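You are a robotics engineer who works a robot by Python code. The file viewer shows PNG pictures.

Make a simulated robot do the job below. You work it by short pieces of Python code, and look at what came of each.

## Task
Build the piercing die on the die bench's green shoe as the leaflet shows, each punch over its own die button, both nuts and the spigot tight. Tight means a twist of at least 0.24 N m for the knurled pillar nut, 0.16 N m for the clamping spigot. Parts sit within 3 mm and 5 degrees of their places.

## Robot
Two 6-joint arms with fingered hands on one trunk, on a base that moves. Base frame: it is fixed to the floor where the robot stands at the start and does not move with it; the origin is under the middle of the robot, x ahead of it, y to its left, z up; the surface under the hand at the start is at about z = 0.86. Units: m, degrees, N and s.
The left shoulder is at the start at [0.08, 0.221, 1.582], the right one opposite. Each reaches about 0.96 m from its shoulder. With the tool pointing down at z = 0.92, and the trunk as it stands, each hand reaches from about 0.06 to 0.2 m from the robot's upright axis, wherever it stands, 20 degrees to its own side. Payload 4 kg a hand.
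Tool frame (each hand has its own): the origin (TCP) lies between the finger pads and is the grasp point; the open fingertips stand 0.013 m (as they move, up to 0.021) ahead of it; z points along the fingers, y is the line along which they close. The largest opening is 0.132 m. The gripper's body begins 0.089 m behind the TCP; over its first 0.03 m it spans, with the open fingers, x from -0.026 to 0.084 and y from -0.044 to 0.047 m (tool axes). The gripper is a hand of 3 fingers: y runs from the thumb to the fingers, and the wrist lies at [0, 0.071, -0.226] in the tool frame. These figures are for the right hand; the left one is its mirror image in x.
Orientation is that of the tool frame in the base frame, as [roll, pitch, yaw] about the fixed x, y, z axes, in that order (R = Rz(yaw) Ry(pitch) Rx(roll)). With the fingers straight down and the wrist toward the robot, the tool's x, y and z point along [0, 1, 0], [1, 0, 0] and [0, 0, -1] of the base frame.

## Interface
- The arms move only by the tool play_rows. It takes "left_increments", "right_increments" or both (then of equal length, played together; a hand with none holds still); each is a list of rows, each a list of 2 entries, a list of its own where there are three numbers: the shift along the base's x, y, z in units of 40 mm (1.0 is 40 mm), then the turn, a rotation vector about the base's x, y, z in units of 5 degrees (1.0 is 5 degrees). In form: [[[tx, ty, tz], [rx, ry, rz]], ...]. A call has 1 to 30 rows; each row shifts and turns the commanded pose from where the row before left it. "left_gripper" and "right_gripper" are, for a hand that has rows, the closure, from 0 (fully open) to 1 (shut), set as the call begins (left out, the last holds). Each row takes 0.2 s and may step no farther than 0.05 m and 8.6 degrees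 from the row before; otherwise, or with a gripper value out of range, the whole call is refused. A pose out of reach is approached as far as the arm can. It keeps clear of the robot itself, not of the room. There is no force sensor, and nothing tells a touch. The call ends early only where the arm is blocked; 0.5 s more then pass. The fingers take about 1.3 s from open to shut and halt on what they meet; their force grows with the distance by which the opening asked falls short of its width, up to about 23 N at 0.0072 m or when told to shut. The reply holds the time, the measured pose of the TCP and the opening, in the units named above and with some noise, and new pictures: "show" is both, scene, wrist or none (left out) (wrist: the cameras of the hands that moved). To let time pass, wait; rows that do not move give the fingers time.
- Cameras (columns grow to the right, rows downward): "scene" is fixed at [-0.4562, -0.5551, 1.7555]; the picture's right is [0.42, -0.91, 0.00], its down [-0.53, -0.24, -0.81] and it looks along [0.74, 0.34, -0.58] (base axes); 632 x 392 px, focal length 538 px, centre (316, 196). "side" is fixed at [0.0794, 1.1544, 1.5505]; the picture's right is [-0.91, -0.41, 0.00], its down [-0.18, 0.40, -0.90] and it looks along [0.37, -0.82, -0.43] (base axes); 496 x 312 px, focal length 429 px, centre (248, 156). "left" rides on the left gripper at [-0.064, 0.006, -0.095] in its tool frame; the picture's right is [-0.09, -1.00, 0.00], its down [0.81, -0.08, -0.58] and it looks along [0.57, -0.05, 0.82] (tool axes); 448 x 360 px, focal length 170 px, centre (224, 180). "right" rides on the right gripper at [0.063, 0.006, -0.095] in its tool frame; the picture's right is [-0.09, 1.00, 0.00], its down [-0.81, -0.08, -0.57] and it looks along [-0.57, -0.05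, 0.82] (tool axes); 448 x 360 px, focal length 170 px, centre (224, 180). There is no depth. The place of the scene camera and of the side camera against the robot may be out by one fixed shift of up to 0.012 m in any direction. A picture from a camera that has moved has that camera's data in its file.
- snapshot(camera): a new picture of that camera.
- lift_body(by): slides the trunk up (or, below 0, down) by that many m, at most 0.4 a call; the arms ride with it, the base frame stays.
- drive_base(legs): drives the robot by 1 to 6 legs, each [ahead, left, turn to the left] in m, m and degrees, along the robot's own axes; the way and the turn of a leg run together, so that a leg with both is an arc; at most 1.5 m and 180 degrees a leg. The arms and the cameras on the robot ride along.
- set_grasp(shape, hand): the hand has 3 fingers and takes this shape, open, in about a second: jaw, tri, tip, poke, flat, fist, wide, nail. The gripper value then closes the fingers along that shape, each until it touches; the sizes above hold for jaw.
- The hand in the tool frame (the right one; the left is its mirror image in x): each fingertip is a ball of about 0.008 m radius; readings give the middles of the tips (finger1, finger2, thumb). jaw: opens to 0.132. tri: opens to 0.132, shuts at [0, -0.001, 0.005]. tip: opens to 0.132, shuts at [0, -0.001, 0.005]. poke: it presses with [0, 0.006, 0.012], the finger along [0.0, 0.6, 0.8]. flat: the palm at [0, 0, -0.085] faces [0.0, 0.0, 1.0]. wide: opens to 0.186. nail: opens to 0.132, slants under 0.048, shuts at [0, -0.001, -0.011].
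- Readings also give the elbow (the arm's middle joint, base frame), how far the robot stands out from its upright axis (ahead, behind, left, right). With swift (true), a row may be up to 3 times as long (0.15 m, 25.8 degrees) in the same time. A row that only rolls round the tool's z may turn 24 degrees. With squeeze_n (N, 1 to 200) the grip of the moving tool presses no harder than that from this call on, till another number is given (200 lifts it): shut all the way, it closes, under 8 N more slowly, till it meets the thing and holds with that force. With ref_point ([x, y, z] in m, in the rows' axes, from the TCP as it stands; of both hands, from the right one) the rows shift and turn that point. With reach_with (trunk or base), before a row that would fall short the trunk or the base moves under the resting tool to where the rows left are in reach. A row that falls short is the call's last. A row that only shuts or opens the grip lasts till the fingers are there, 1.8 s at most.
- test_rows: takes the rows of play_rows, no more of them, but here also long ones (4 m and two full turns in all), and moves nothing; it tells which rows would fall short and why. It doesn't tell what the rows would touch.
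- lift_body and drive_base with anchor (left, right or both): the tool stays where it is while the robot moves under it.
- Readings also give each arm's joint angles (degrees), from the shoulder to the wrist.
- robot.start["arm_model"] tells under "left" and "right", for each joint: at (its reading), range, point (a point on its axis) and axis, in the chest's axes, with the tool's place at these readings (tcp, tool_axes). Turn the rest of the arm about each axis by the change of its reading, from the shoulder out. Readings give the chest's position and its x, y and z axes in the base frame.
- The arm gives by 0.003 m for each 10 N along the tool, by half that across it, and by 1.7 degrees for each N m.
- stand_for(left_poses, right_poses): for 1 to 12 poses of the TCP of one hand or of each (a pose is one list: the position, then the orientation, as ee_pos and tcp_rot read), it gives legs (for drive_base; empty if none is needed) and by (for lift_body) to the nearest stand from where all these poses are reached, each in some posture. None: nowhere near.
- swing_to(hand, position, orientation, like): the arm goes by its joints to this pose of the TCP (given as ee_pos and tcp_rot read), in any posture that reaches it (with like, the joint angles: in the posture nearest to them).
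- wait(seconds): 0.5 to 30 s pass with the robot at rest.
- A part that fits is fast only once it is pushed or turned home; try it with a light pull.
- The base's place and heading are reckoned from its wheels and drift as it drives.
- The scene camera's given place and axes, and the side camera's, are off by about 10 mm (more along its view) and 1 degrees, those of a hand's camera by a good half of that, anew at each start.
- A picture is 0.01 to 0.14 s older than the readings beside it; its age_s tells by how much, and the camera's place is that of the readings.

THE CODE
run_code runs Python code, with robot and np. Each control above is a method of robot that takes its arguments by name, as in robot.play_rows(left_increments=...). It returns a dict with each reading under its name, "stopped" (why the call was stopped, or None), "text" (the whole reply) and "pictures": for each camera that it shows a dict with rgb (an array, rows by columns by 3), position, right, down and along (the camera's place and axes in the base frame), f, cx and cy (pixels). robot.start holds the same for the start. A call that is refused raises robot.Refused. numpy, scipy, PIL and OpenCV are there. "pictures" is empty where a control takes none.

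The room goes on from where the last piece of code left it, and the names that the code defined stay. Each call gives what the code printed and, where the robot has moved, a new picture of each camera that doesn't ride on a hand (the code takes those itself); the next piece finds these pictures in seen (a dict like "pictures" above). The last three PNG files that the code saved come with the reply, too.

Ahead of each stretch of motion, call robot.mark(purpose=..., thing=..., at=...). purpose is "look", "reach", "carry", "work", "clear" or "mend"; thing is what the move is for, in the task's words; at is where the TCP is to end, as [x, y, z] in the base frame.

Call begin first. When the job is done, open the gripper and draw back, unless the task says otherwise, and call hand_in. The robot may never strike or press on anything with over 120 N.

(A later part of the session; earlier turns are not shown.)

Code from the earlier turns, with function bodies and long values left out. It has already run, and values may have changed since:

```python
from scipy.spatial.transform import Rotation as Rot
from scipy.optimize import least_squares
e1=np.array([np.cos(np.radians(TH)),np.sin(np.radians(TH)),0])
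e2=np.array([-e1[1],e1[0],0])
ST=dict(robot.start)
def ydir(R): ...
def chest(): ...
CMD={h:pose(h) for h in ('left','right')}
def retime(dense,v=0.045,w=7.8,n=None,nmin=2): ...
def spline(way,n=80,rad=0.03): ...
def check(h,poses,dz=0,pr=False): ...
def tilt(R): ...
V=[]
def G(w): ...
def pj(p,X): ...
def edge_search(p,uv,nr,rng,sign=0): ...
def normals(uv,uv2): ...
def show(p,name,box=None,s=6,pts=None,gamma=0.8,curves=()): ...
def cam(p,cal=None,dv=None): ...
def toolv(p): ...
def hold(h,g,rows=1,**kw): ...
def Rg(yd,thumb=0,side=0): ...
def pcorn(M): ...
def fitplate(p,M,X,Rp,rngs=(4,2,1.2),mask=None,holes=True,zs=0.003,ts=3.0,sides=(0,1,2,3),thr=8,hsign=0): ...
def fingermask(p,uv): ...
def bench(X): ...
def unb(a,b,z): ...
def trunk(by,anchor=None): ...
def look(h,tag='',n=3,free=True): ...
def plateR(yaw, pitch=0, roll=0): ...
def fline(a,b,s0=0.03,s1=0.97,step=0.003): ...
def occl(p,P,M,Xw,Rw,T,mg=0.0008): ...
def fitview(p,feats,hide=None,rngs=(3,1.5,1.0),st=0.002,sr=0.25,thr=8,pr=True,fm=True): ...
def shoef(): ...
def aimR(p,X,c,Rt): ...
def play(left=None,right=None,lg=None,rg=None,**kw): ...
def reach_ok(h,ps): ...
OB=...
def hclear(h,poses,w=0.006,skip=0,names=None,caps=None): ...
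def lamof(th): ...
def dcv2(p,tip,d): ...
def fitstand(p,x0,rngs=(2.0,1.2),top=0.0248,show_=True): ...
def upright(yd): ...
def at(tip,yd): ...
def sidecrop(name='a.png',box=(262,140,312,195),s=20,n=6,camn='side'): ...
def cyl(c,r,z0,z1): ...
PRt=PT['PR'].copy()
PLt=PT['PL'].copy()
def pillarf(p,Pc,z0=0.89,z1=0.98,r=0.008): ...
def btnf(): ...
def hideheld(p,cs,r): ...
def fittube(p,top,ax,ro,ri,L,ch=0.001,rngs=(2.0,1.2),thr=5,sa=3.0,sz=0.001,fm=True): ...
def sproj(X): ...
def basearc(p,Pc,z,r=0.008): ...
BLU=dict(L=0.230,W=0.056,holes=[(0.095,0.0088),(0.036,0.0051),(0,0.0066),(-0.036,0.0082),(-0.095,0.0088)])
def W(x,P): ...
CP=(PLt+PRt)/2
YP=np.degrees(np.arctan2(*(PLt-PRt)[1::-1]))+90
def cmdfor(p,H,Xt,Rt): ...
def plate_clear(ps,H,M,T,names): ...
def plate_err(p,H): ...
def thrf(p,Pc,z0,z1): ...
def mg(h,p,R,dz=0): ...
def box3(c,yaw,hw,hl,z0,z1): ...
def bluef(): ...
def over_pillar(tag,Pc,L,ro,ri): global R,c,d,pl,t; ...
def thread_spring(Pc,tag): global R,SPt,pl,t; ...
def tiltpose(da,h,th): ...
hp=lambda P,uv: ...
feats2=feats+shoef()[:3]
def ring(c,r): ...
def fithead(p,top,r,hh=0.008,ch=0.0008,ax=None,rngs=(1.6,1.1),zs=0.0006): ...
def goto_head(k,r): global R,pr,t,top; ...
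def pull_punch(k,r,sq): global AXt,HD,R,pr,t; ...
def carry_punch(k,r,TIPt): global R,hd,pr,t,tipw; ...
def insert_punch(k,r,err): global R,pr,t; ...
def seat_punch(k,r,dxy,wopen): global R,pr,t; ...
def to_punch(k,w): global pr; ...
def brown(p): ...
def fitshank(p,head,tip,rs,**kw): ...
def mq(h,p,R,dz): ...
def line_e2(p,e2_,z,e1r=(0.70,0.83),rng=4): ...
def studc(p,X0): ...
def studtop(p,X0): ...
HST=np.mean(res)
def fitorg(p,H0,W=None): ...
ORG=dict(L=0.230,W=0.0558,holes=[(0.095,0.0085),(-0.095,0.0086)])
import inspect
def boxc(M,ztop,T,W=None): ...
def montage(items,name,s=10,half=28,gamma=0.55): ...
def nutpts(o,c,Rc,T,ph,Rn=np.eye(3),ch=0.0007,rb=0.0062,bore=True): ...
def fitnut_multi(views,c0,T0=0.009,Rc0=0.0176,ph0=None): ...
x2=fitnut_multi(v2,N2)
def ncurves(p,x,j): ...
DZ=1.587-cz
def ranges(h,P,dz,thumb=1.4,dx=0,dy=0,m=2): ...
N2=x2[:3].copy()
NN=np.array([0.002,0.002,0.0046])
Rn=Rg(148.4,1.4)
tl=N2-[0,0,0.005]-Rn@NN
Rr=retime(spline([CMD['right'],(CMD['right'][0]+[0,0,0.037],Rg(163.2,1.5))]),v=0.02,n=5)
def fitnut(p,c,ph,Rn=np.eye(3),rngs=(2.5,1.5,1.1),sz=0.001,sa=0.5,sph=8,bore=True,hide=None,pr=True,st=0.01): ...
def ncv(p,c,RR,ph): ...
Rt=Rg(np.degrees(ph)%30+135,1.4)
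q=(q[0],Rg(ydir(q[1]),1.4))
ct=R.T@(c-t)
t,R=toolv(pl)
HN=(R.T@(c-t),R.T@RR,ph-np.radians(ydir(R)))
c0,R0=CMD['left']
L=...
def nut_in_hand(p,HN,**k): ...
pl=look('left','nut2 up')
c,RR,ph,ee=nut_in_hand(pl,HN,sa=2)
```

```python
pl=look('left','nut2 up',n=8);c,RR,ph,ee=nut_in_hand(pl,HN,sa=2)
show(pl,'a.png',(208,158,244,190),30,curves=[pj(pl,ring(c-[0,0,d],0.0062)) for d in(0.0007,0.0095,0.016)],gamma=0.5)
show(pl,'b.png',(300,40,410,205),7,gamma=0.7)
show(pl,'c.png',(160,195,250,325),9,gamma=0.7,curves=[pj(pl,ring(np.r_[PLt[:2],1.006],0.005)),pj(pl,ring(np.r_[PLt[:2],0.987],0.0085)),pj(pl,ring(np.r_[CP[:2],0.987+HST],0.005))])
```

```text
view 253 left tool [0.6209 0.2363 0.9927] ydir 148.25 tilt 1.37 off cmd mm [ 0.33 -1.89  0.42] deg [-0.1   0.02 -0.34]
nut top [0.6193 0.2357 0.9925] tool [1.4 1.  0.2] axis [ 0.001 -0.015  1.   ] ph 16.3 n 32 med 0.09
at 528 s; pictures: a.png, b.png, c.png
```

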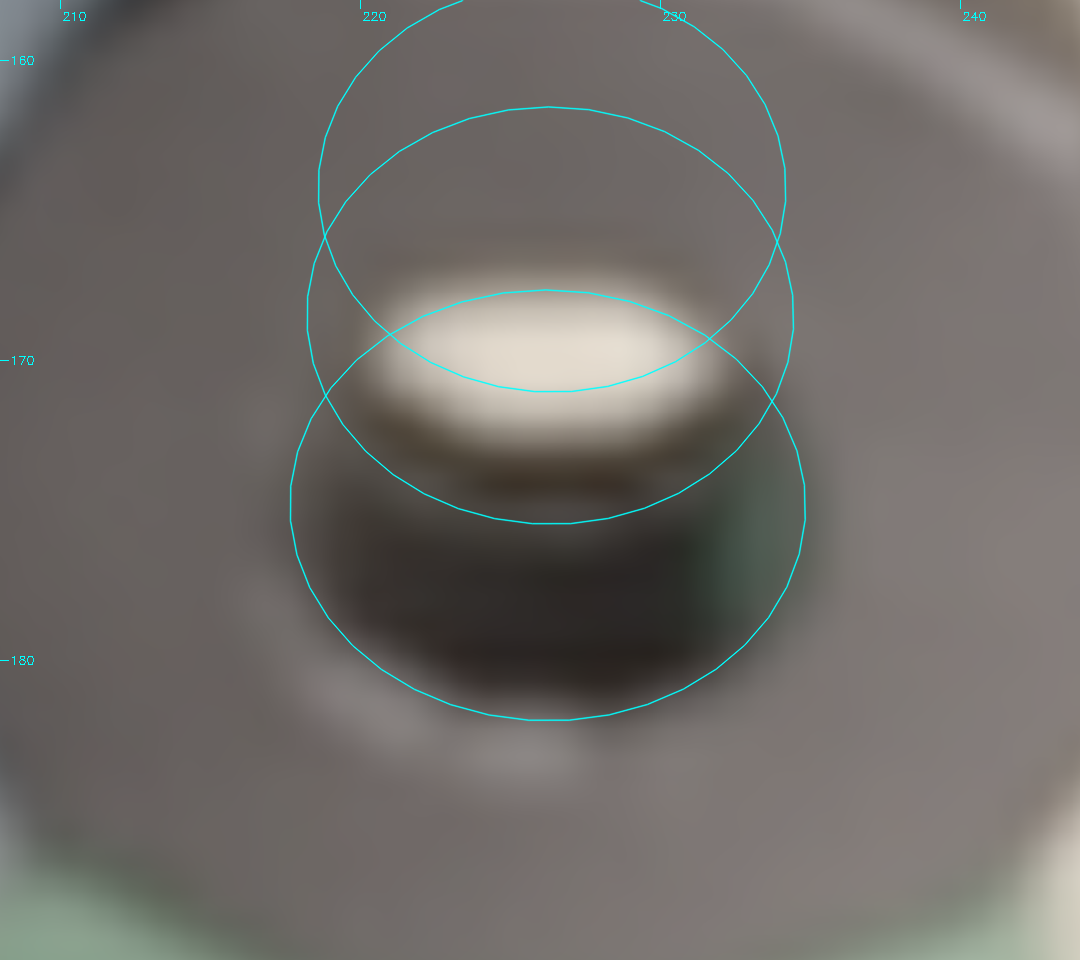

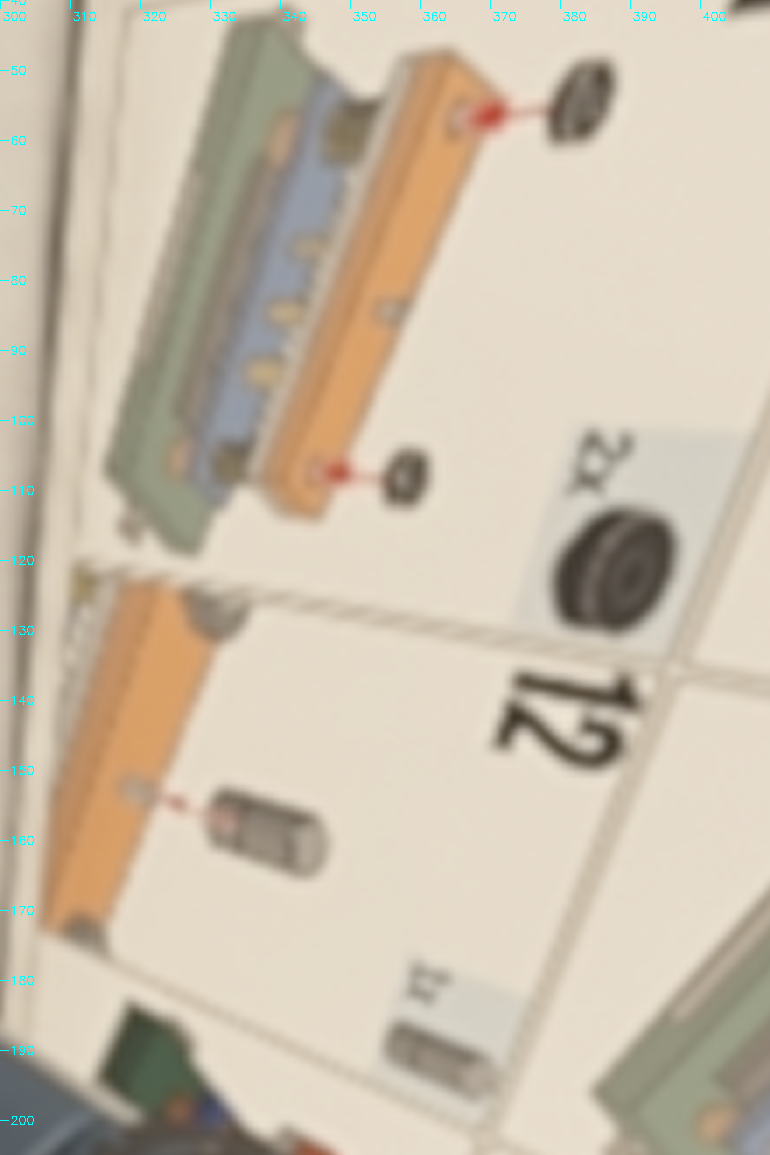

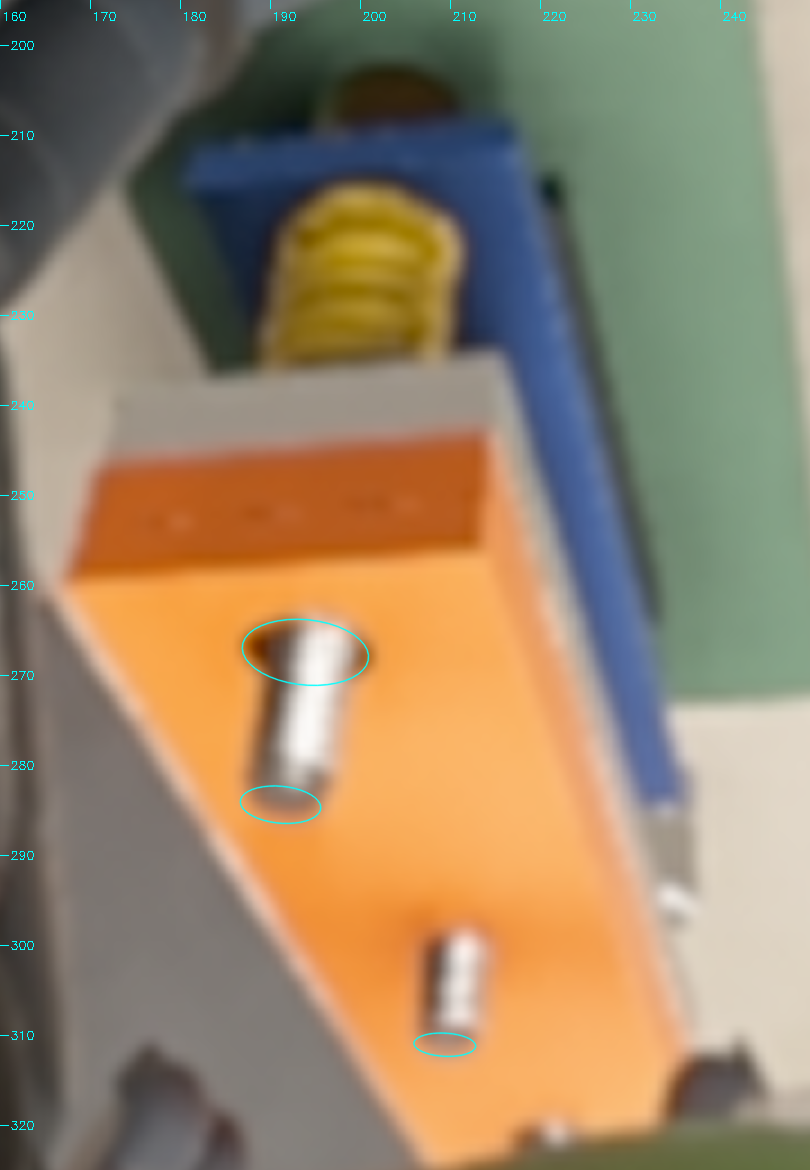

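```python
t,R=toolv(pl);HN=(R.T@(c-t),R.T@RR,ph-np.radians(ydir(R)))
robot.mark(purpose='carry',thing='knurled pillar nut',at=[float(x) for x in CMD['left'][0]])
trunk(0.248,'both')
pl=look('left','nut2 up');c,RR,ph,ee=nut_in_hand(pl,HN,sa=2)
pr=look('right','up')
show(pl,'a.png');show(pr,'b.png');print(chest()[0])
```

```text
left t=532.0 pos [0.6213 0.236  0.9924] err mm [ 0.8 -2.2  0.1] deg [-0.17  0.1  -0.29] w 0.0262 q [  5.8  16.2  78.3  25.  -64.4 137.6] chest z 1.5815
right t=532.0 pos [0.4966 0.0399 1.0176] err mm [-0.6 -0.8 -1.1] deg [ 0.13 -0.25 -0.  ] w 0.0683 q [ -38.5   10.2   90.5  -31.7  -77.9 -124.2] chest z 1.5815
view 254 left tool [0.6212 0.236  0.9925] ydir 148.30 tilt 1.41 off cmd mm [ 0.68 -2.24  0.13] deg [-0.16  0.09 -0.28]
nut top [0.6196 0.2354 0.9922] tool [1.4 1.  0.2] axis [ 0.003 -0.012  1.   ] ph 15.9 n 32 med 0.07
view 255 right tool [0.497  0.0401 1.0177] ydir 163.11 tilt 1.27 off cmd mm [-0.2  -0.55 -0.97] deg [ 0.07 -0.27 -0.1 ]
[0.0037 0.0008 1.5815]
at 532 s; pictures: scene, side, a.png, b.png
```

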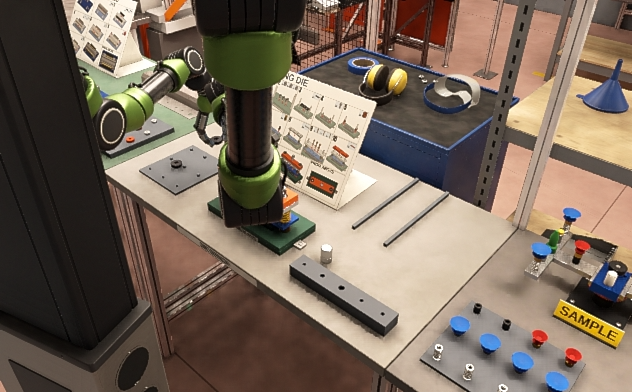

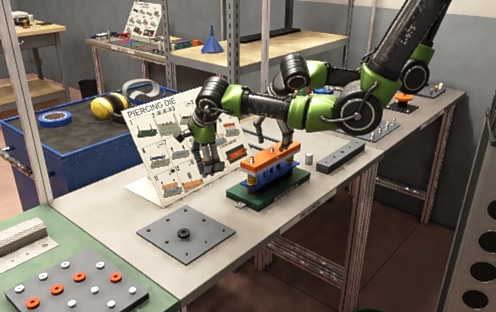

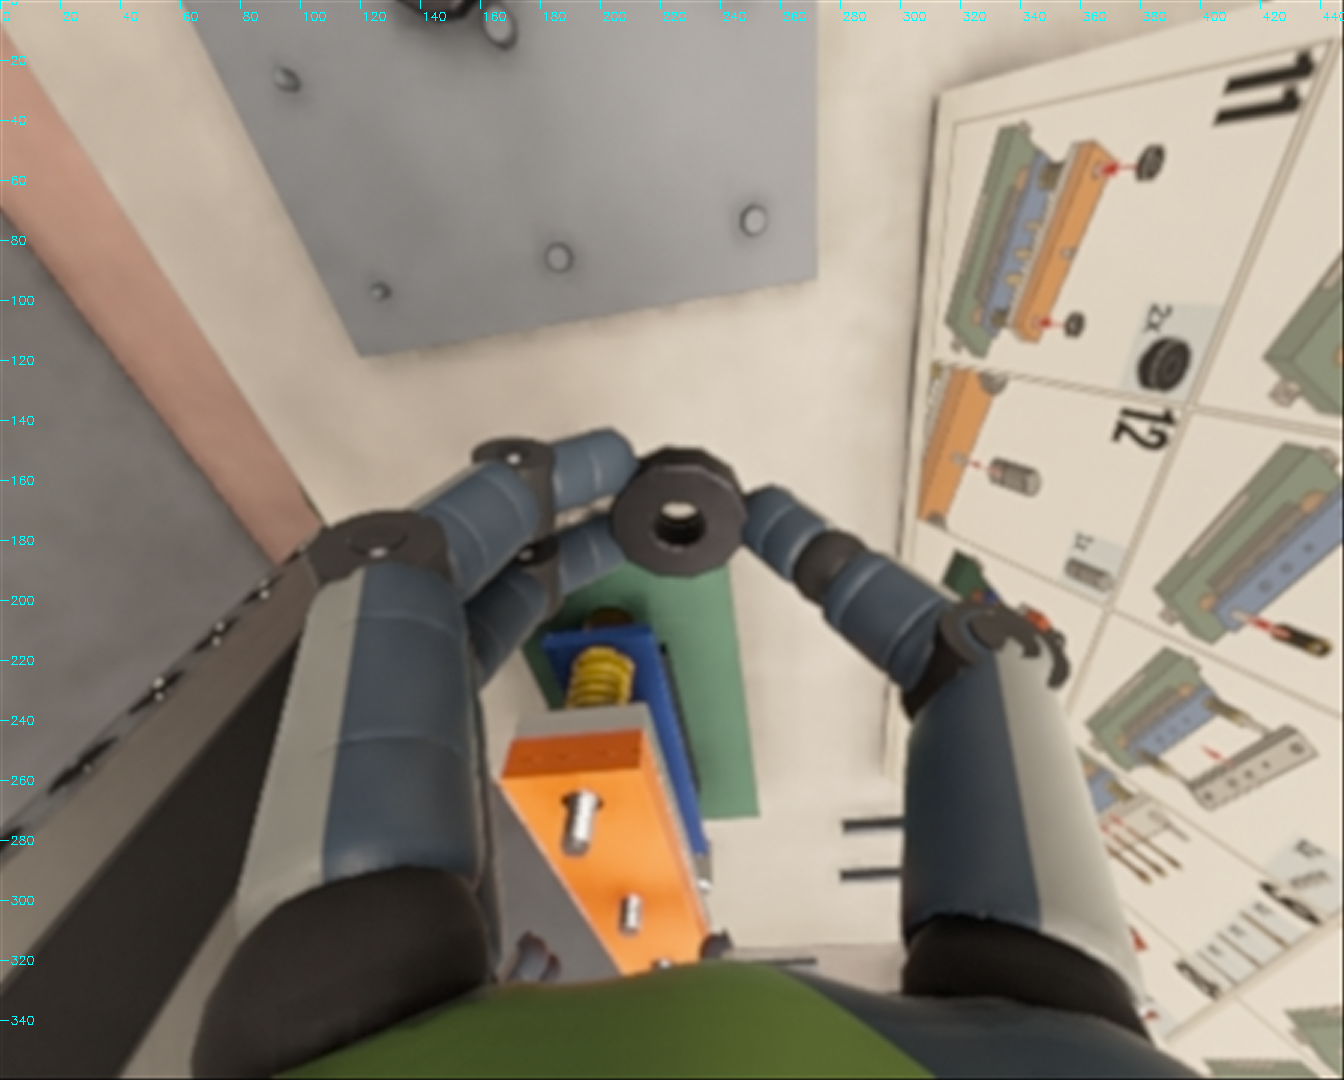

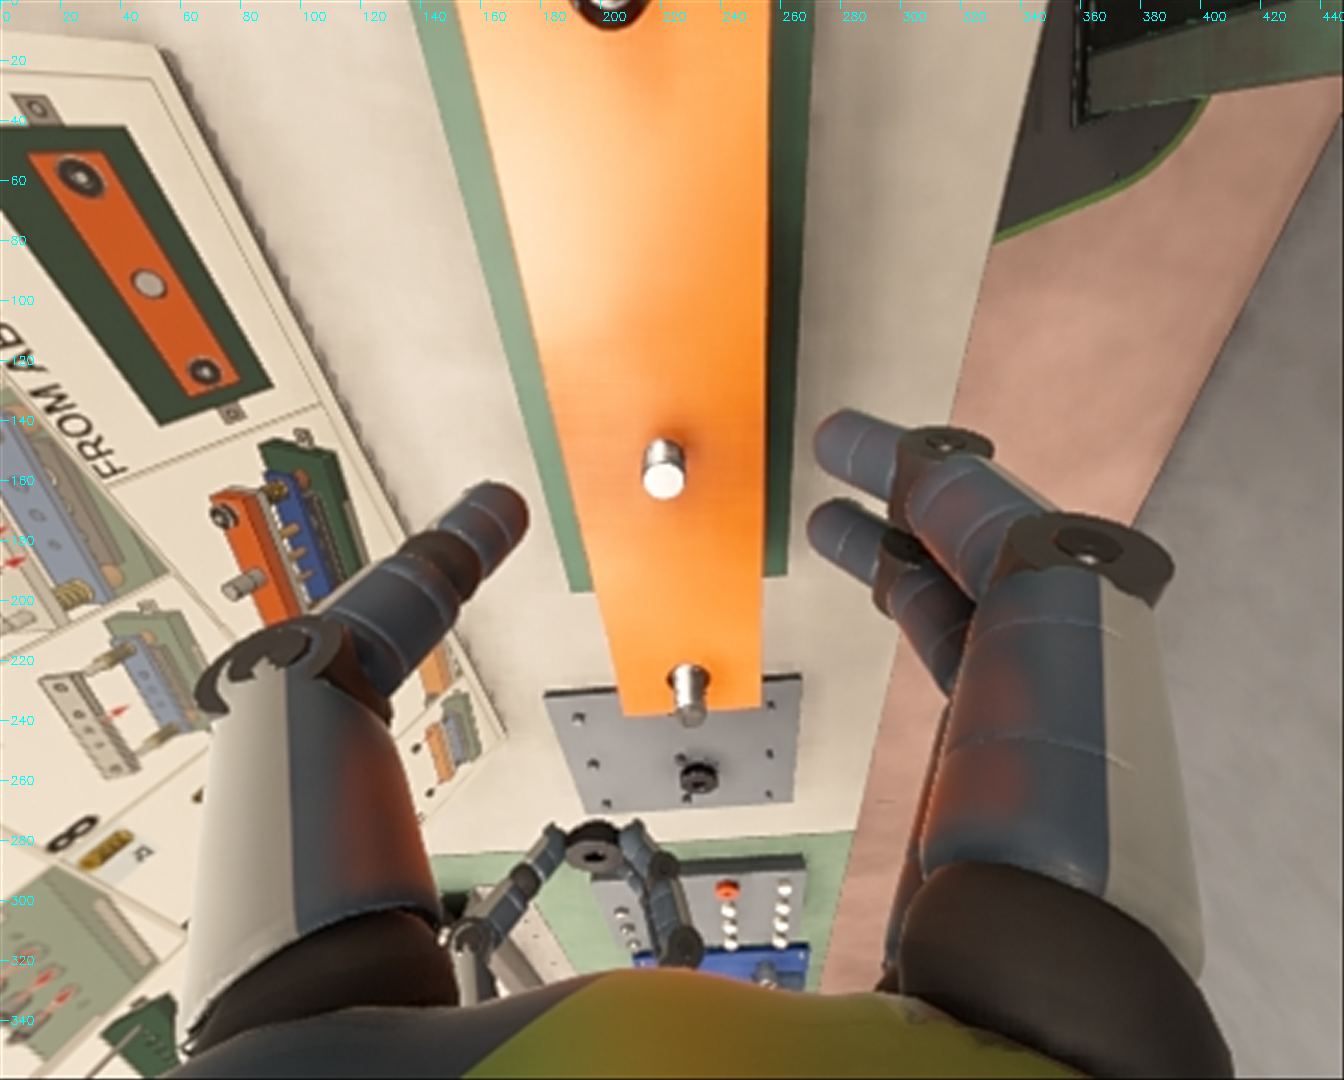

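```python
XO=np.r_[CP[:2],0.987];RO=plateR(YP)
for p in(pl,pr,V[246]):
    hide=(lambda P,uv,p=p:occl(p,P,ORG,XO,RO,0.03)|occl(p,P,BLU,np.r_[CP[:2],0.9165],RO,0.008)|(hideheld(p,[c-[0,0,0.005]],0.02)(P,uv) if p is pl else False))
    p['dv0']=p['dv'].copy()
    fitview(p,shoef(),hide=hide,rngs=(1.6,1.2,1),st=0.001,sr=0.15)
    X,Rp,ee=fitplate(p,ORG,XO,RO,rngs=(2,1.5,1.1),holes=False,ts=0.3,zs=0.003)
    print(np.round((bench(X)-bench(CP))*1e3,2))
```

```text
fitview d mm [-0.27  0.43  0.71] +- [0.66 0.88 0.69] deg [0.03 0.08 0.03] | per feat (n,mean,med): [(80, 0.09, 0.12), (15, -0.09, 0.12), (14, -0.03, 0.1)]
plate [0.5021 0.0454 0.9929] yaw 163.40 tilt about e1,e2 (deg) [-0.18  0.12] n 189 med 0.08
[  3.07   8.57 -11.38]
fitview d mm [-0.71 -0.18 -0.61] +- [0.55 0.71 0.42] deg [-0.02  0.08  0.  ] | per feat (n,mean,med): [(80, -0.01, 0.12), (76, 0.0, 0.13), (7, 0.05, 0.1)]
plate [0.4971 0.039  0.9874] yaw 163.17 tilt about e1,e2 (deg) [ 0.04 -0.07] n 237 med 0.14
[  0.13   0.97 -16.88]
fitview d mm [-0.29  0.28 -0.47] +- [0.51 0.73 0.32] deg [0.01 0.03 0.  ] | per feat (n,mean,med): [(69, -0.03, 0.12), (58, 0.03, 0.13), (2, -0.05, 0.06)]
plate [0.4969 0.0382 0.9874] yaw 163.15 tilt about e1,e2 (deg) [ 0.3  -0.01] n 223 med 0.10
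[  0.14   0.21 -16.79]
at 532 s; pictures: none, as the robot has not moved
```

```python
XO=np.r_[CP[:2],0.987]+0.0001*e1+0.0003*e2
def orgf(sides=(0,1,2,3)):
    c=XO+pcorn(dict(ORG,W=0.056))@RO.T;return [fline(c[k],c[(k+1)%4]) for k in sides]
print(pcorn(ORG))
pl['dv']=pl['dv0'].copy()
YD0=156
Rt=Rg(YD0,1.4);tl=np.r_[PLt[:2],1.034]-Rt@HN[0]
c0=CMD['left'][0];mid=0.45*c0+0.55*tl;mid[2]=1.04
L=retime(spline([CMD['left'],(mid,Rg(152,1.4)),(tl,Rt)],rad=0.05),v=0.03,n=9)
tr=unb([0.467,0.02,1.04]) if len(inspect.signature(unb).parameters)==1 else unb(0.467,0.02,1.04)
c1=CMD['right'][0];Rr=retime(spline([CMD['right'],(c1*0.7+tr*0.3+[0,0,0.012],Rg(163.2,1.5)),(tr,Rg(163.2,2.5))],rad=0.04),v=0.03,n=9)
print(tr,reach_ok('left',L),reach_ok('right',Rr),hclear('left',L,w=0.028),hclear('right',Rr,w=0.068),[round(l[0][2],4) for l in L])
robot.mark(purpose='carry',thing='knurled pillar nut',at=[float(x) for x in tl])
play(left=L,right=Rr,rg=G(0.05))
pl=look('left','nut over PL');pr=look('right','watch')
c,RR,ph,ee=nut_in_hand(pl,HN,sa=2)
show(pl,'a.png',(165,105,285,225),9,gamma=0.7,curves=[pj(pl,ring(np.r_[PLt[:2],0.987],0.0085)),pj(pl,ring(np.r_[PLt[:2],1.005],0.006)),pj(pl,XO+pcorn(ORG)@RO.T)])
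show(pr,'b.png',(190,220,280,325),10,gamma=0.7)
```

```text
[[-0.0279 -0.115   0.    ]
 [ 0.0279 -0.115   0.    ]
 [ 0.0279  0.115   0.    ]
 [-0.0279  0.115   0.    ]]
[ 0.4529 -0.1157  1.04  ] True True {'PL': (np.float64(19.3), 0)} {'orange': (np.float64(23.9), 36)} [np.float64(0.9964), np.float64(1.0046), np.float64(1.0157), np.float64(1.0262), np.float64(1.0339), np.float64(1.0375), np.float64(1.0363), np.float64(1.0349), np.float64(1.0342)]
left t=535.1 pos [0.5251 0.1281 1.0348] err mm [-0.4 -1.5  0.6] deg [-0.15  0.4  -0.3 ] w 0.0254 q [ -9.7   2.  103.5   9.9 -68.3 164.9] chest z 1.5828
right t=535.1 pos [ 0.4526 -0.1177  1.0399] err mm [-0.3 -2.  -0.1] deg [ 0.27 -0.5  -0.  ] w 0.0493 q [ -21.2   -6.7  113.6  -22.6  -76.1 -142.5] chest z 1.5828
view 256 left tool [0.525  0.1274 1.0348] ydir 155.72 tilt 1.72 off cmd mm [-0.5  -2.15  0.54] deg [-0.15  0.39 -0.27]
view 257 right tool [ 0.4528 -0.1179  1.0393] ydir 163.20 tilt 2.10 off cmd mm [-0.1  -2.18 -0.65] deg [ 0.26 -0.54 -0.01]
nut top [0.5239 0.1262 1.0342] tool [1.6 0.6 0.6] axis [ 0.017 -0.032  0.999] ph 22.9 n 31 med 0.09
at 535 s; pictures: scene, side, a.png, b.png
```

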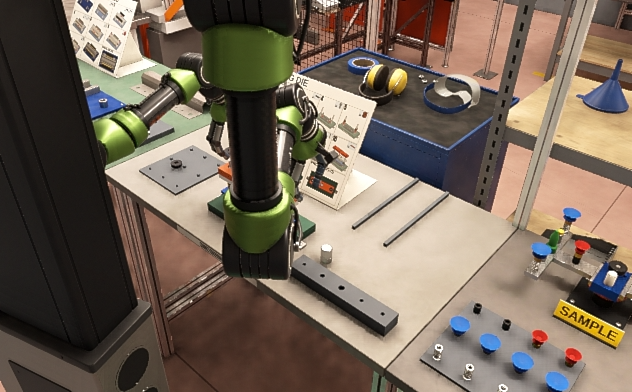

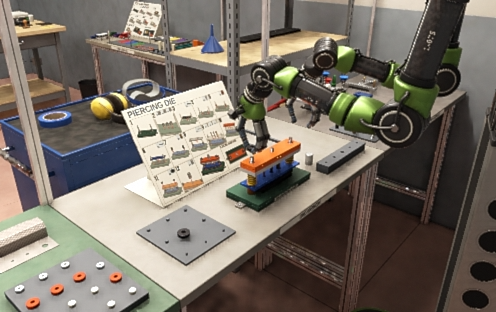

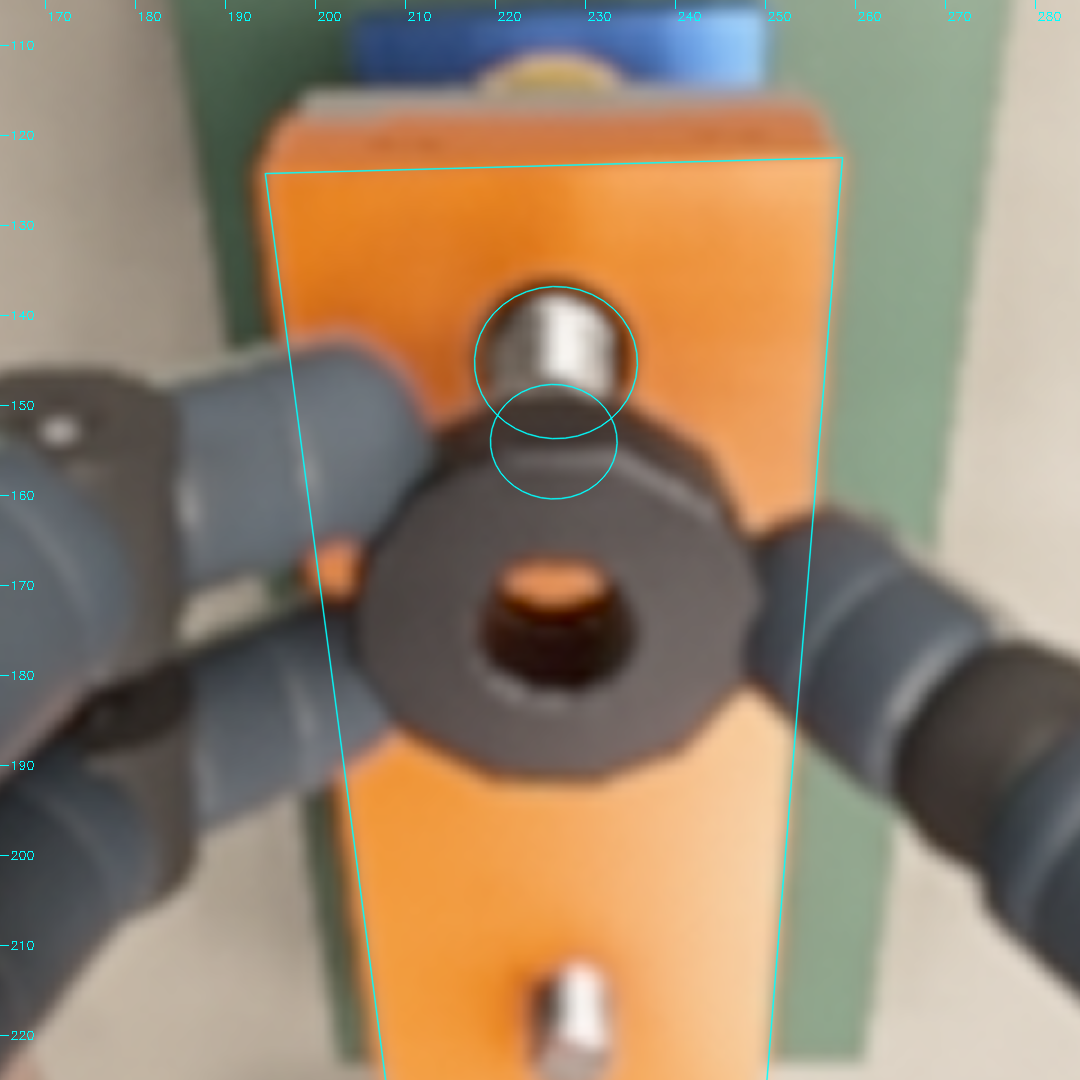

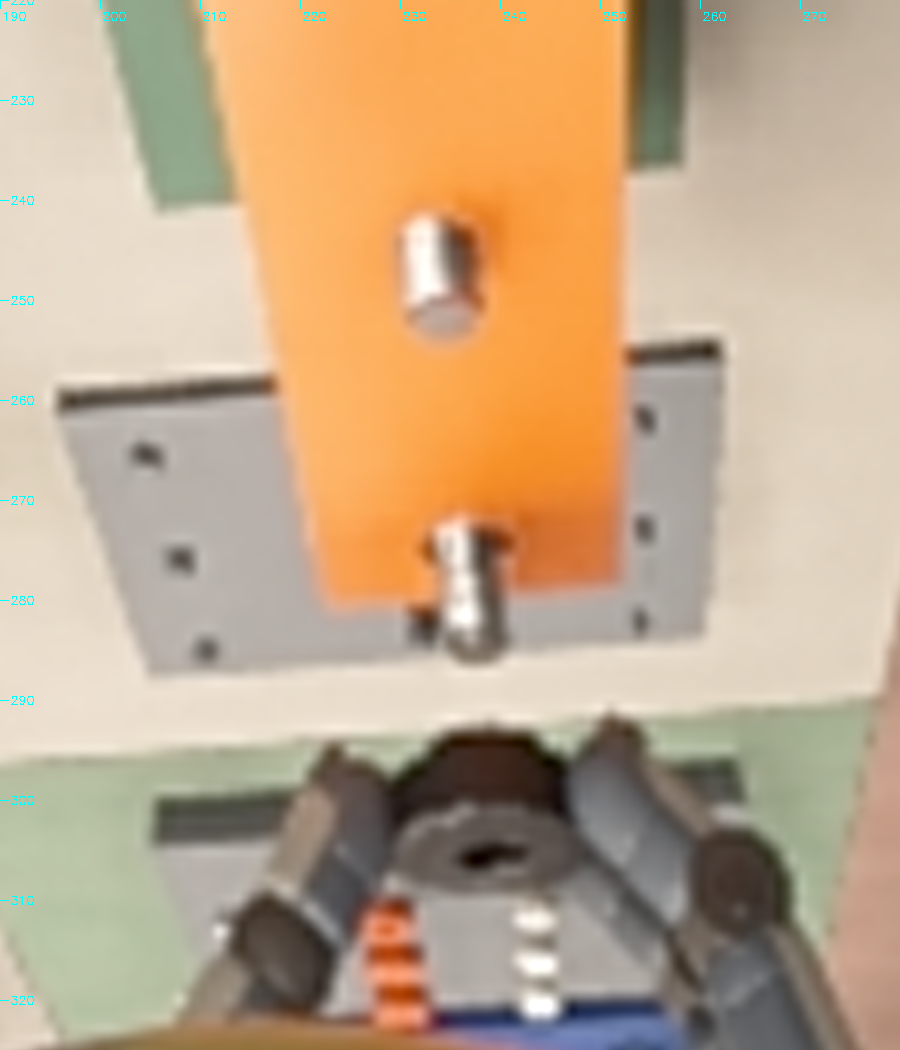

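```python
def fcirc(c,r,a0=0,a1=360,n=24):
    a=np.radians(np.linspace(a0,a1,n,endpoint=(a1-a0)<360));return np.array(c)+np.c_[r*np.cos(a),r*np.sin(a),0*a],np.c_[-np.sin(a),np.cos(a),0*a]
def diefit(p,Pc,hs=(),st=0.0012,sr=0.2,rngs=(1.8,1.3,1.0),pil=True,r_h=0.0185):
    o=cam(p)[0];az=np.degrees(np.arctan2(*(o-Pc)[1::-1]))
    hh=hideheld(p,hs,r_h) if len(hs) else (lambda P,uv:np.zeros(len(P),bool))
    def hide(P,uv):
        m=hh(P,uv);low=P[:,2]<0.95
        m|=low&(occl(p,P,dict(ORG,holes=[]),XO,RO,0.031,0.001)|occl(p,P,dict(BLU,holes=[]),np.r_[CP[:2],0.9165],RO,0.008,0.001))
        return m
    hc=XO+RO@[0,0.095*np.sign((Pc-CP)@e2),0]
    F=shoef()+orgf()+([fcirc(hc,0.0085,az-85,az+85,15)]+pillarf(p,Pc,0.991,1.002,0.006) if pil else [])
    return fitview(p,F,hide=hide,rngs=rngs,st=st,sr=sr)
pl=look('left','nut over PL',n=6);t,R=toolv(pl);cn=t+R@HN[0]
e=diefit(pl,PLt,[cn-[0,0,0.002],cn-[0,0,0.009]]);c,RR,ph,ee=nut_in_hand(pl,HN,sa=1)
print('nut-pillar (e1,e2) mm',np.round((bench(c)-bench(PLt))[:2]*1e3,2),'collar',np.round((bench(c-0.014*RR[:,2])-bench(PLt))[:2]*1e3,2))
show(pl,'a.png',(165,105,285,235),9,gamma=0.7,pts=np.r_[e,ee],curves=[pj(pl,ring(np.r_[PLt[:2],0.987],0.0085)),pj(pl,ring(np.r_[PLt[:2],1.005],0.006))])
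pr=look('right','watch',n=6);e=diefit(pr,PRt,pil=False)
show(pr,'b.png',(215,262,265,318),20,gamma=0.7,pts=e,curves=[pj(pr,ring(np.r_[PLt[:2],0.987],0.0085)),pj(pr,ring(np.r_[PLt[:2],1.005],0.005)),pj(pr,ring(c,0.0165)),pj(pr,ring(c-[0,0,0.01],0.0165)),pj(pr,ring(c-[0,0,0.014],0.011))])
```

```text
view 258 left tool [0.525  0.1274 1.0348] ydir 155.72 tilt 1.72 off cmd mm [-0.5  -2.15  0.54] deg [-0.15  0.39 -0.27]
fitview d mm [-0.13 -0.19  0.29] +- [0.31 0.2  0.31] deg [-0.   -0.15  0.15] | per feat (n,mean,med): [(57, 0.1, 0.12), (44, -0.1, 0.25), (19, -0.02, 0.01), (9, -0.04, 0.0), (15, 0.1, 0.25), (60, 0.05, 0.26), (17, 0.11, 0.1), (49, 0.13, 0.13), (15, -0.15, 0.12)]
nut top [0.524  0.1259 1.0342] tool [1.7 0.6 0.8] axis [ 0.007 -0.019  1.   ] ph 23.6 n 31 med 0.09
nut-pillar (e1,e2) mm [ 0.81 -2.68] collar [ 0.63 -2.45]
view 259 right tool [ 0.4528 -0.1179  1.0393] ydir 163.20 tilt 2.10 off cmd mm [-0.1  -2.18 -0.65] deg [ 0.26 -0.54 -0.01]
fitview d mm [-0.57  1.35 -1.88] +- [0.4  0.27 0.44] deg [ 0.17  0.   -0.01] | per feat (n,mean,med): [(71, 0.1, 0.12), (51, -0.1, 0.12), (9, -0.01, 0.12), (40, -0.25, 0.27), (17, -0.14, 0.13), (72, 0.02, 0.13), (15, 0.19, 0.13), (66, 0.0, 0.12)]
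at 535 s; pictures: a.png, b.png
```

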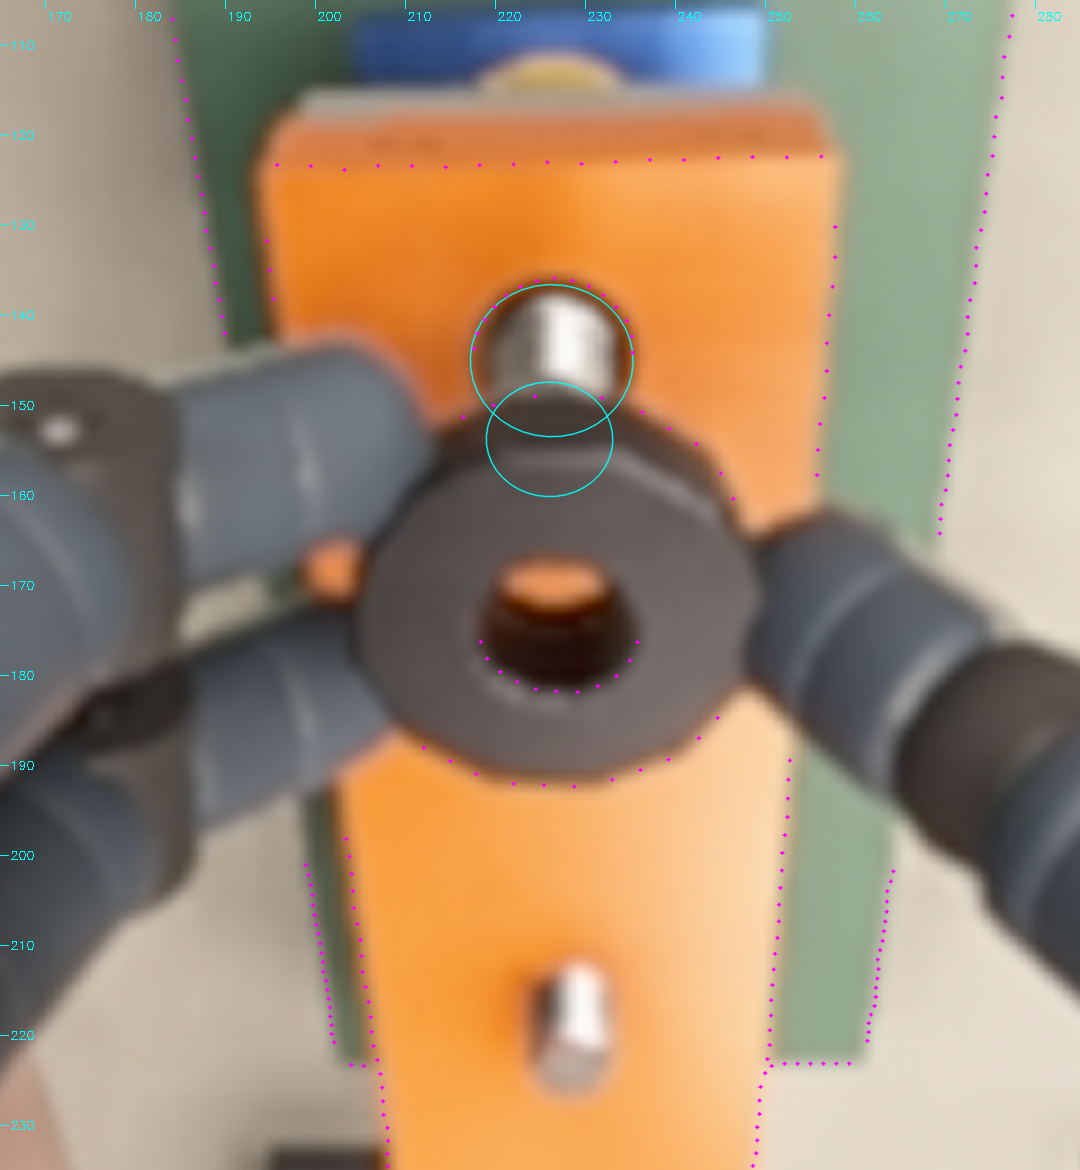

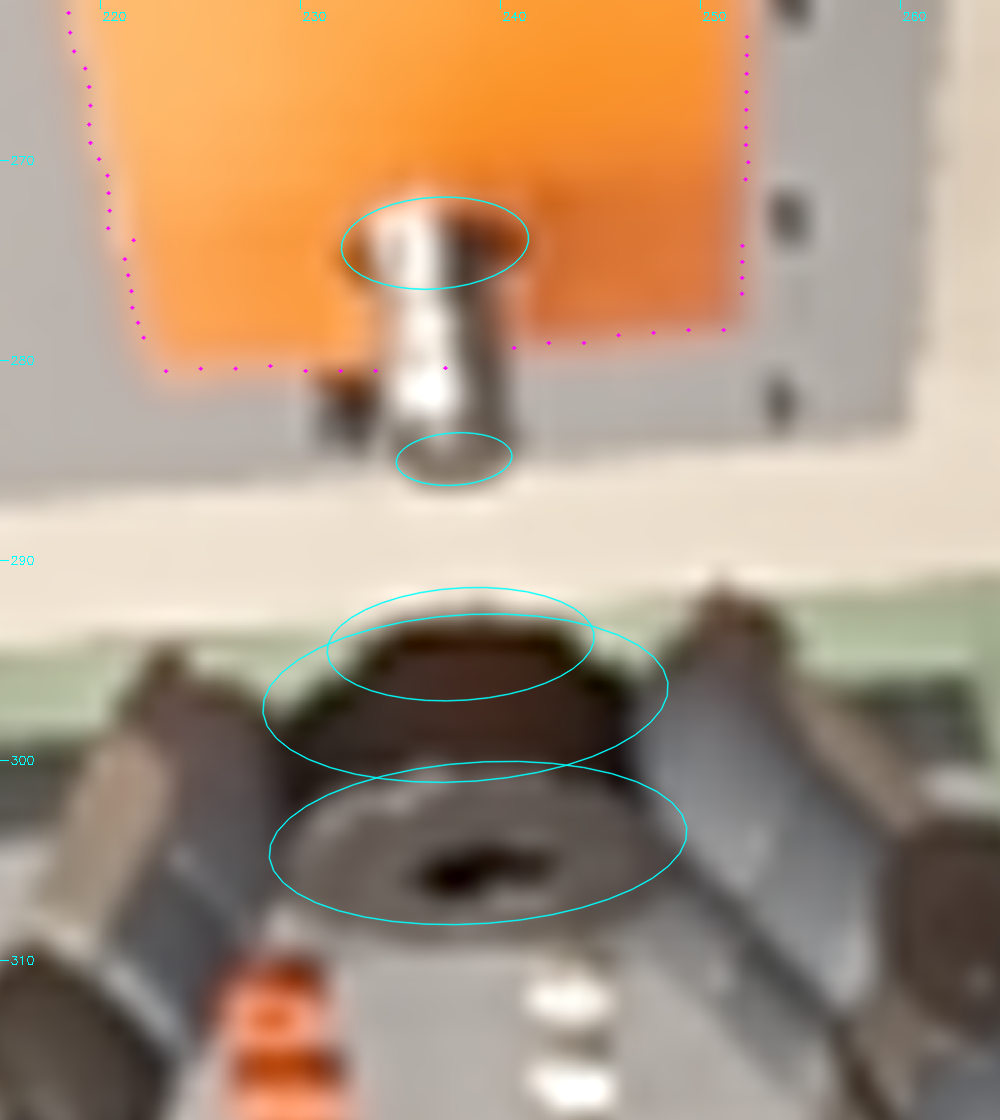

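```python
HN=(np.array([0.0015,0.0008,0.0003]),HN[1],HN[2])
c0,R0=CMD['left'];d=-0.0007*e1+0.0022*e2
L=[(c0+d*0.7+[0,0,-0.003],R0),(c0+d+[0,0,-0.008],R0),(c0+d+[0,0,-0.0125],R0),(c0+d+[0,0,-0.0145],R0)]
assert reach_ok('left',L);play(left=L)
def nutlook(Pc,tag='',n=4,pil=False,box=(175,115,275,215),sz=0.0007,right=True):
    global pl,pr,c,RR,ph
    pl=look('left',tag,n=n);t,R=toolv(pl);cn=t+R@HN[0]
    e=diefit(pl,Pc,[cn-[0,0,0.002],cn-[0,0,0.009]],pil=pil);c,RR,ph,ee=nut_in_hand(pl,HN,sa=1.5,sz=sz)
    t,R=toolv(pl)
    print('nut-pillar (e1,e2) mm',np.round((bench(c)-bench(Pc))[:2]*1e3,2),'collar',np.round((bench(c-0.014*RR[:,2])-bench(Pc))[:2]*1e3,2),'tool-cmd',np.round((t-CMD['left'][0])*1e3,2))
    show(pl,'a.png',box,10,gamma=0.6,pts=np.r_[e,ee],curves=[pj(pl,ring(np.r_[Pc[:2],0.987],0.0085)),pj(pl,ring(np.r_[Pc[:2],1.005],0.005))])
    if right:
        dv=pr['dv'].copy();pr=look('right','watch',n=n);pr['dv']=dv;uv=pj(pr,np.r_[Pc[:2],1.005][None])[0].astype(int)
        show(pr,'b.png',(uv[0]-25,uv[1]-24,uv[0]+25,uv[1]+26),20,gamma=0.6,curves=[pj(pr,ring(c,0.0165))])
nutlook(PLt,'nut at PL')
```

```text
left t=536.2 pos [0.5247 0.1287 1.021 ] err mm [-0.8 -3.2  1.3] deg [ 0.09 -0.04 -0.4 ] w 0.0254 q [ -9.6   1.3 101.7   9.9 -65.6 164.2] chest z 1.5828
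view 260 left tool [0.5246 0.1291 1.0209] ydir 155.73 tilt 1.41 off cmd mm [-0.95 -2.74  1.18] deg [ 0.1  -0.04 -0.27]
fitview d mm [ 0.13  0.25 -0.71] +- [0.38 0.21 0.31] deg [-0.11  0.    0.1 ] | per feat (n,mean,med): [(57, 0.05, 0.11), (45, -0.09, 0.13), (25, 0.03, 0.0), (8, -0.11, 0.0), (15, 0.19, 0.13), (60, 0.16, 0.25), (14, -0.13, 0.25), (51, 0.12, 0.13)]
nut top [0.5237 0.128  1.0198] tool [1.5 0.5 0.5] axis [ 0.011 -0.035  0.999] ph 23.6 n 31 med 0.11
nut-pillar (e1,e2) mm [-0.17 -0.78] collar [-0.45 -0.36] tool-cmd [-0.73 -2.71  0.58]
view 261 right tool [ 0.4529 -0.1176  1.0395] ydir 163.21 tilt 2.10 off cmd mm [-0.03 -1.9  -0.5 ] deg [ 0.31 -0.57 -0.01]
at 536 s; pictures: scene, side, a.png, b.png
```

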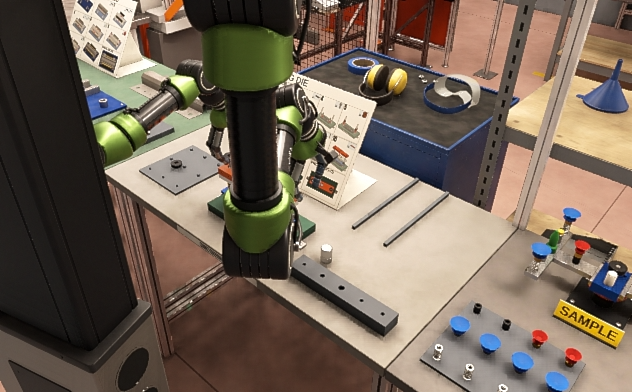

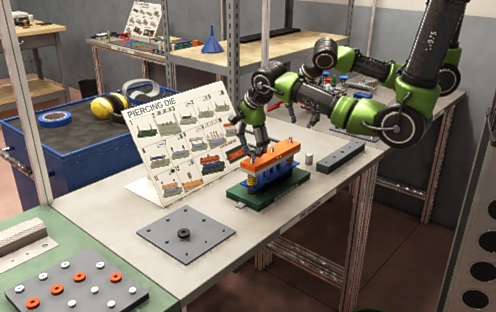

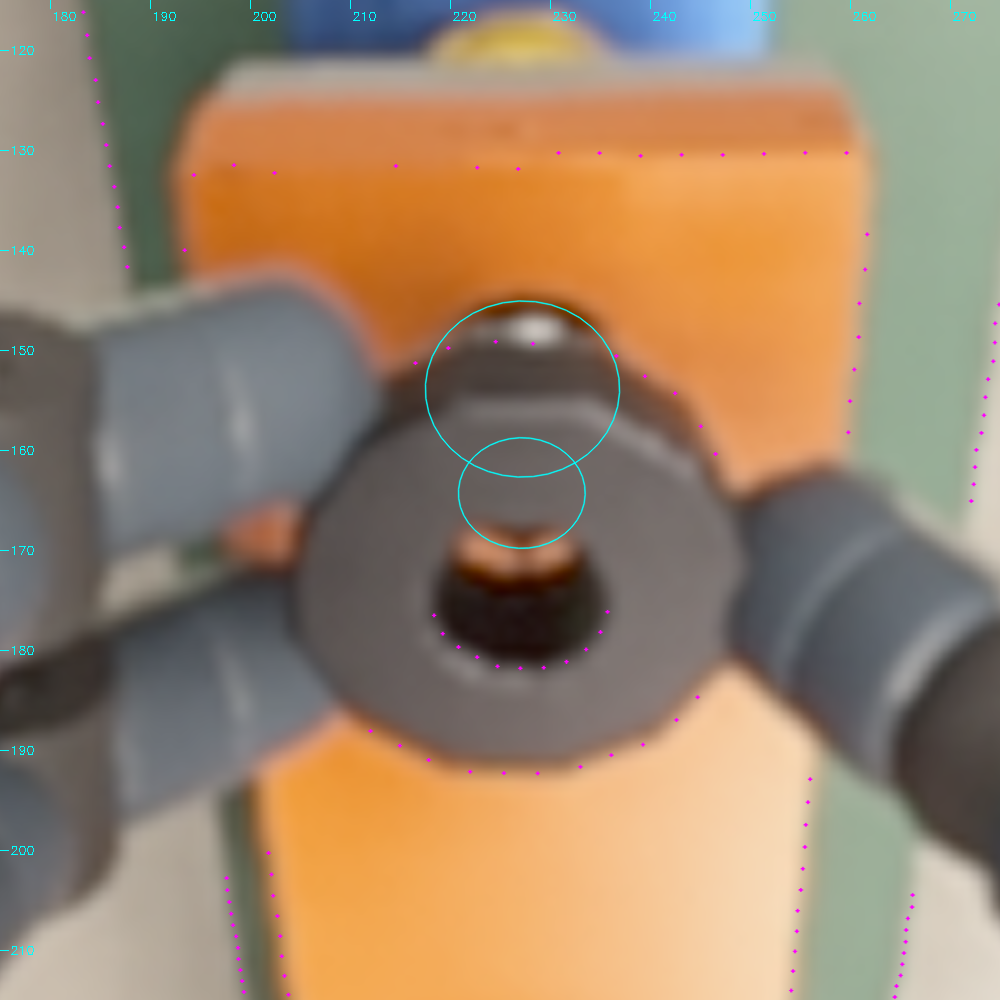

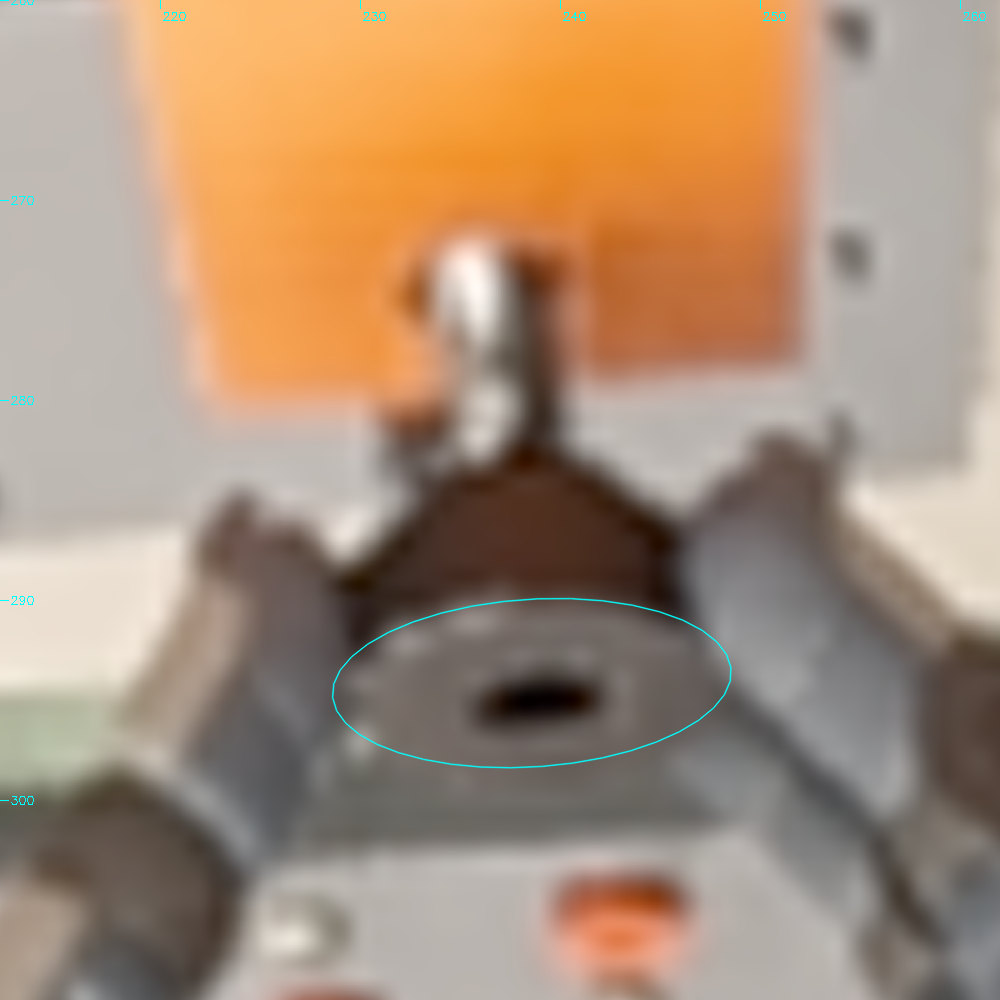

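```python
c0,R0=CMD['left'];d=0.0002*e1+0.0006*e2
L=[(c0+d+[0,0,-z],R0) for z in(0.0015,0.0035,0.0055)]
play(left=L);nutlook(PLt,'nut on PL')
```

```text
left t=537.2 pos [0.5256 0.1294 1.0151] err mm [-0.3 -3.   0.9] deg [ 0.09 -0.04 -0.4 ] w 0.0254 q [ -9.4   1.3 100.9  10.2 -64.8 163.9] chest z 1.5828
view 262 left tool [0.5248 0.1296 1.0142] ydir 155.69 tilt 1.38 off cmd mm [-1.07 -2.81  0.03] deg [ 0.05 -0.04 -0.31]
fitview d mm [0.42 0.31 0.49] +- [0.37 0.2  0.29] deg [-0.12 -0.03  0.1 ] | per feat (n,mean,med): [(58, 0.11, 0.13), (45, -0.19, 0.25), (25, 0.02, 0.12), (6, 0.17, 0.25), (15, 0.18, 0.01), (60, 0.01, 0.25), (17, -0.06, 0.24), (52, 0.07, 0.12)]
nut top [0.5244 0.1286 1.0145] tool [1.4 0.4 0.4] axis [ 0.014 -0.004  1.   ] ph 23.4 n 31 med 0.08
nut-pillar (e1,e2) mm [ 0.38 -0.01] collar [ 0.18 -0.  ] tool-cmd [-0.49 -2.73  0.64]
view 263 right tool [ 0.453  -0.118   1.0394] ydir 163.21 tilt 2.11 off cmd mm [ 0.12 -2.3  -0.65] deg [ 0.32 -0.56 -0.01]
at 537 s; pictures: scene, side, a.png, b.png
```

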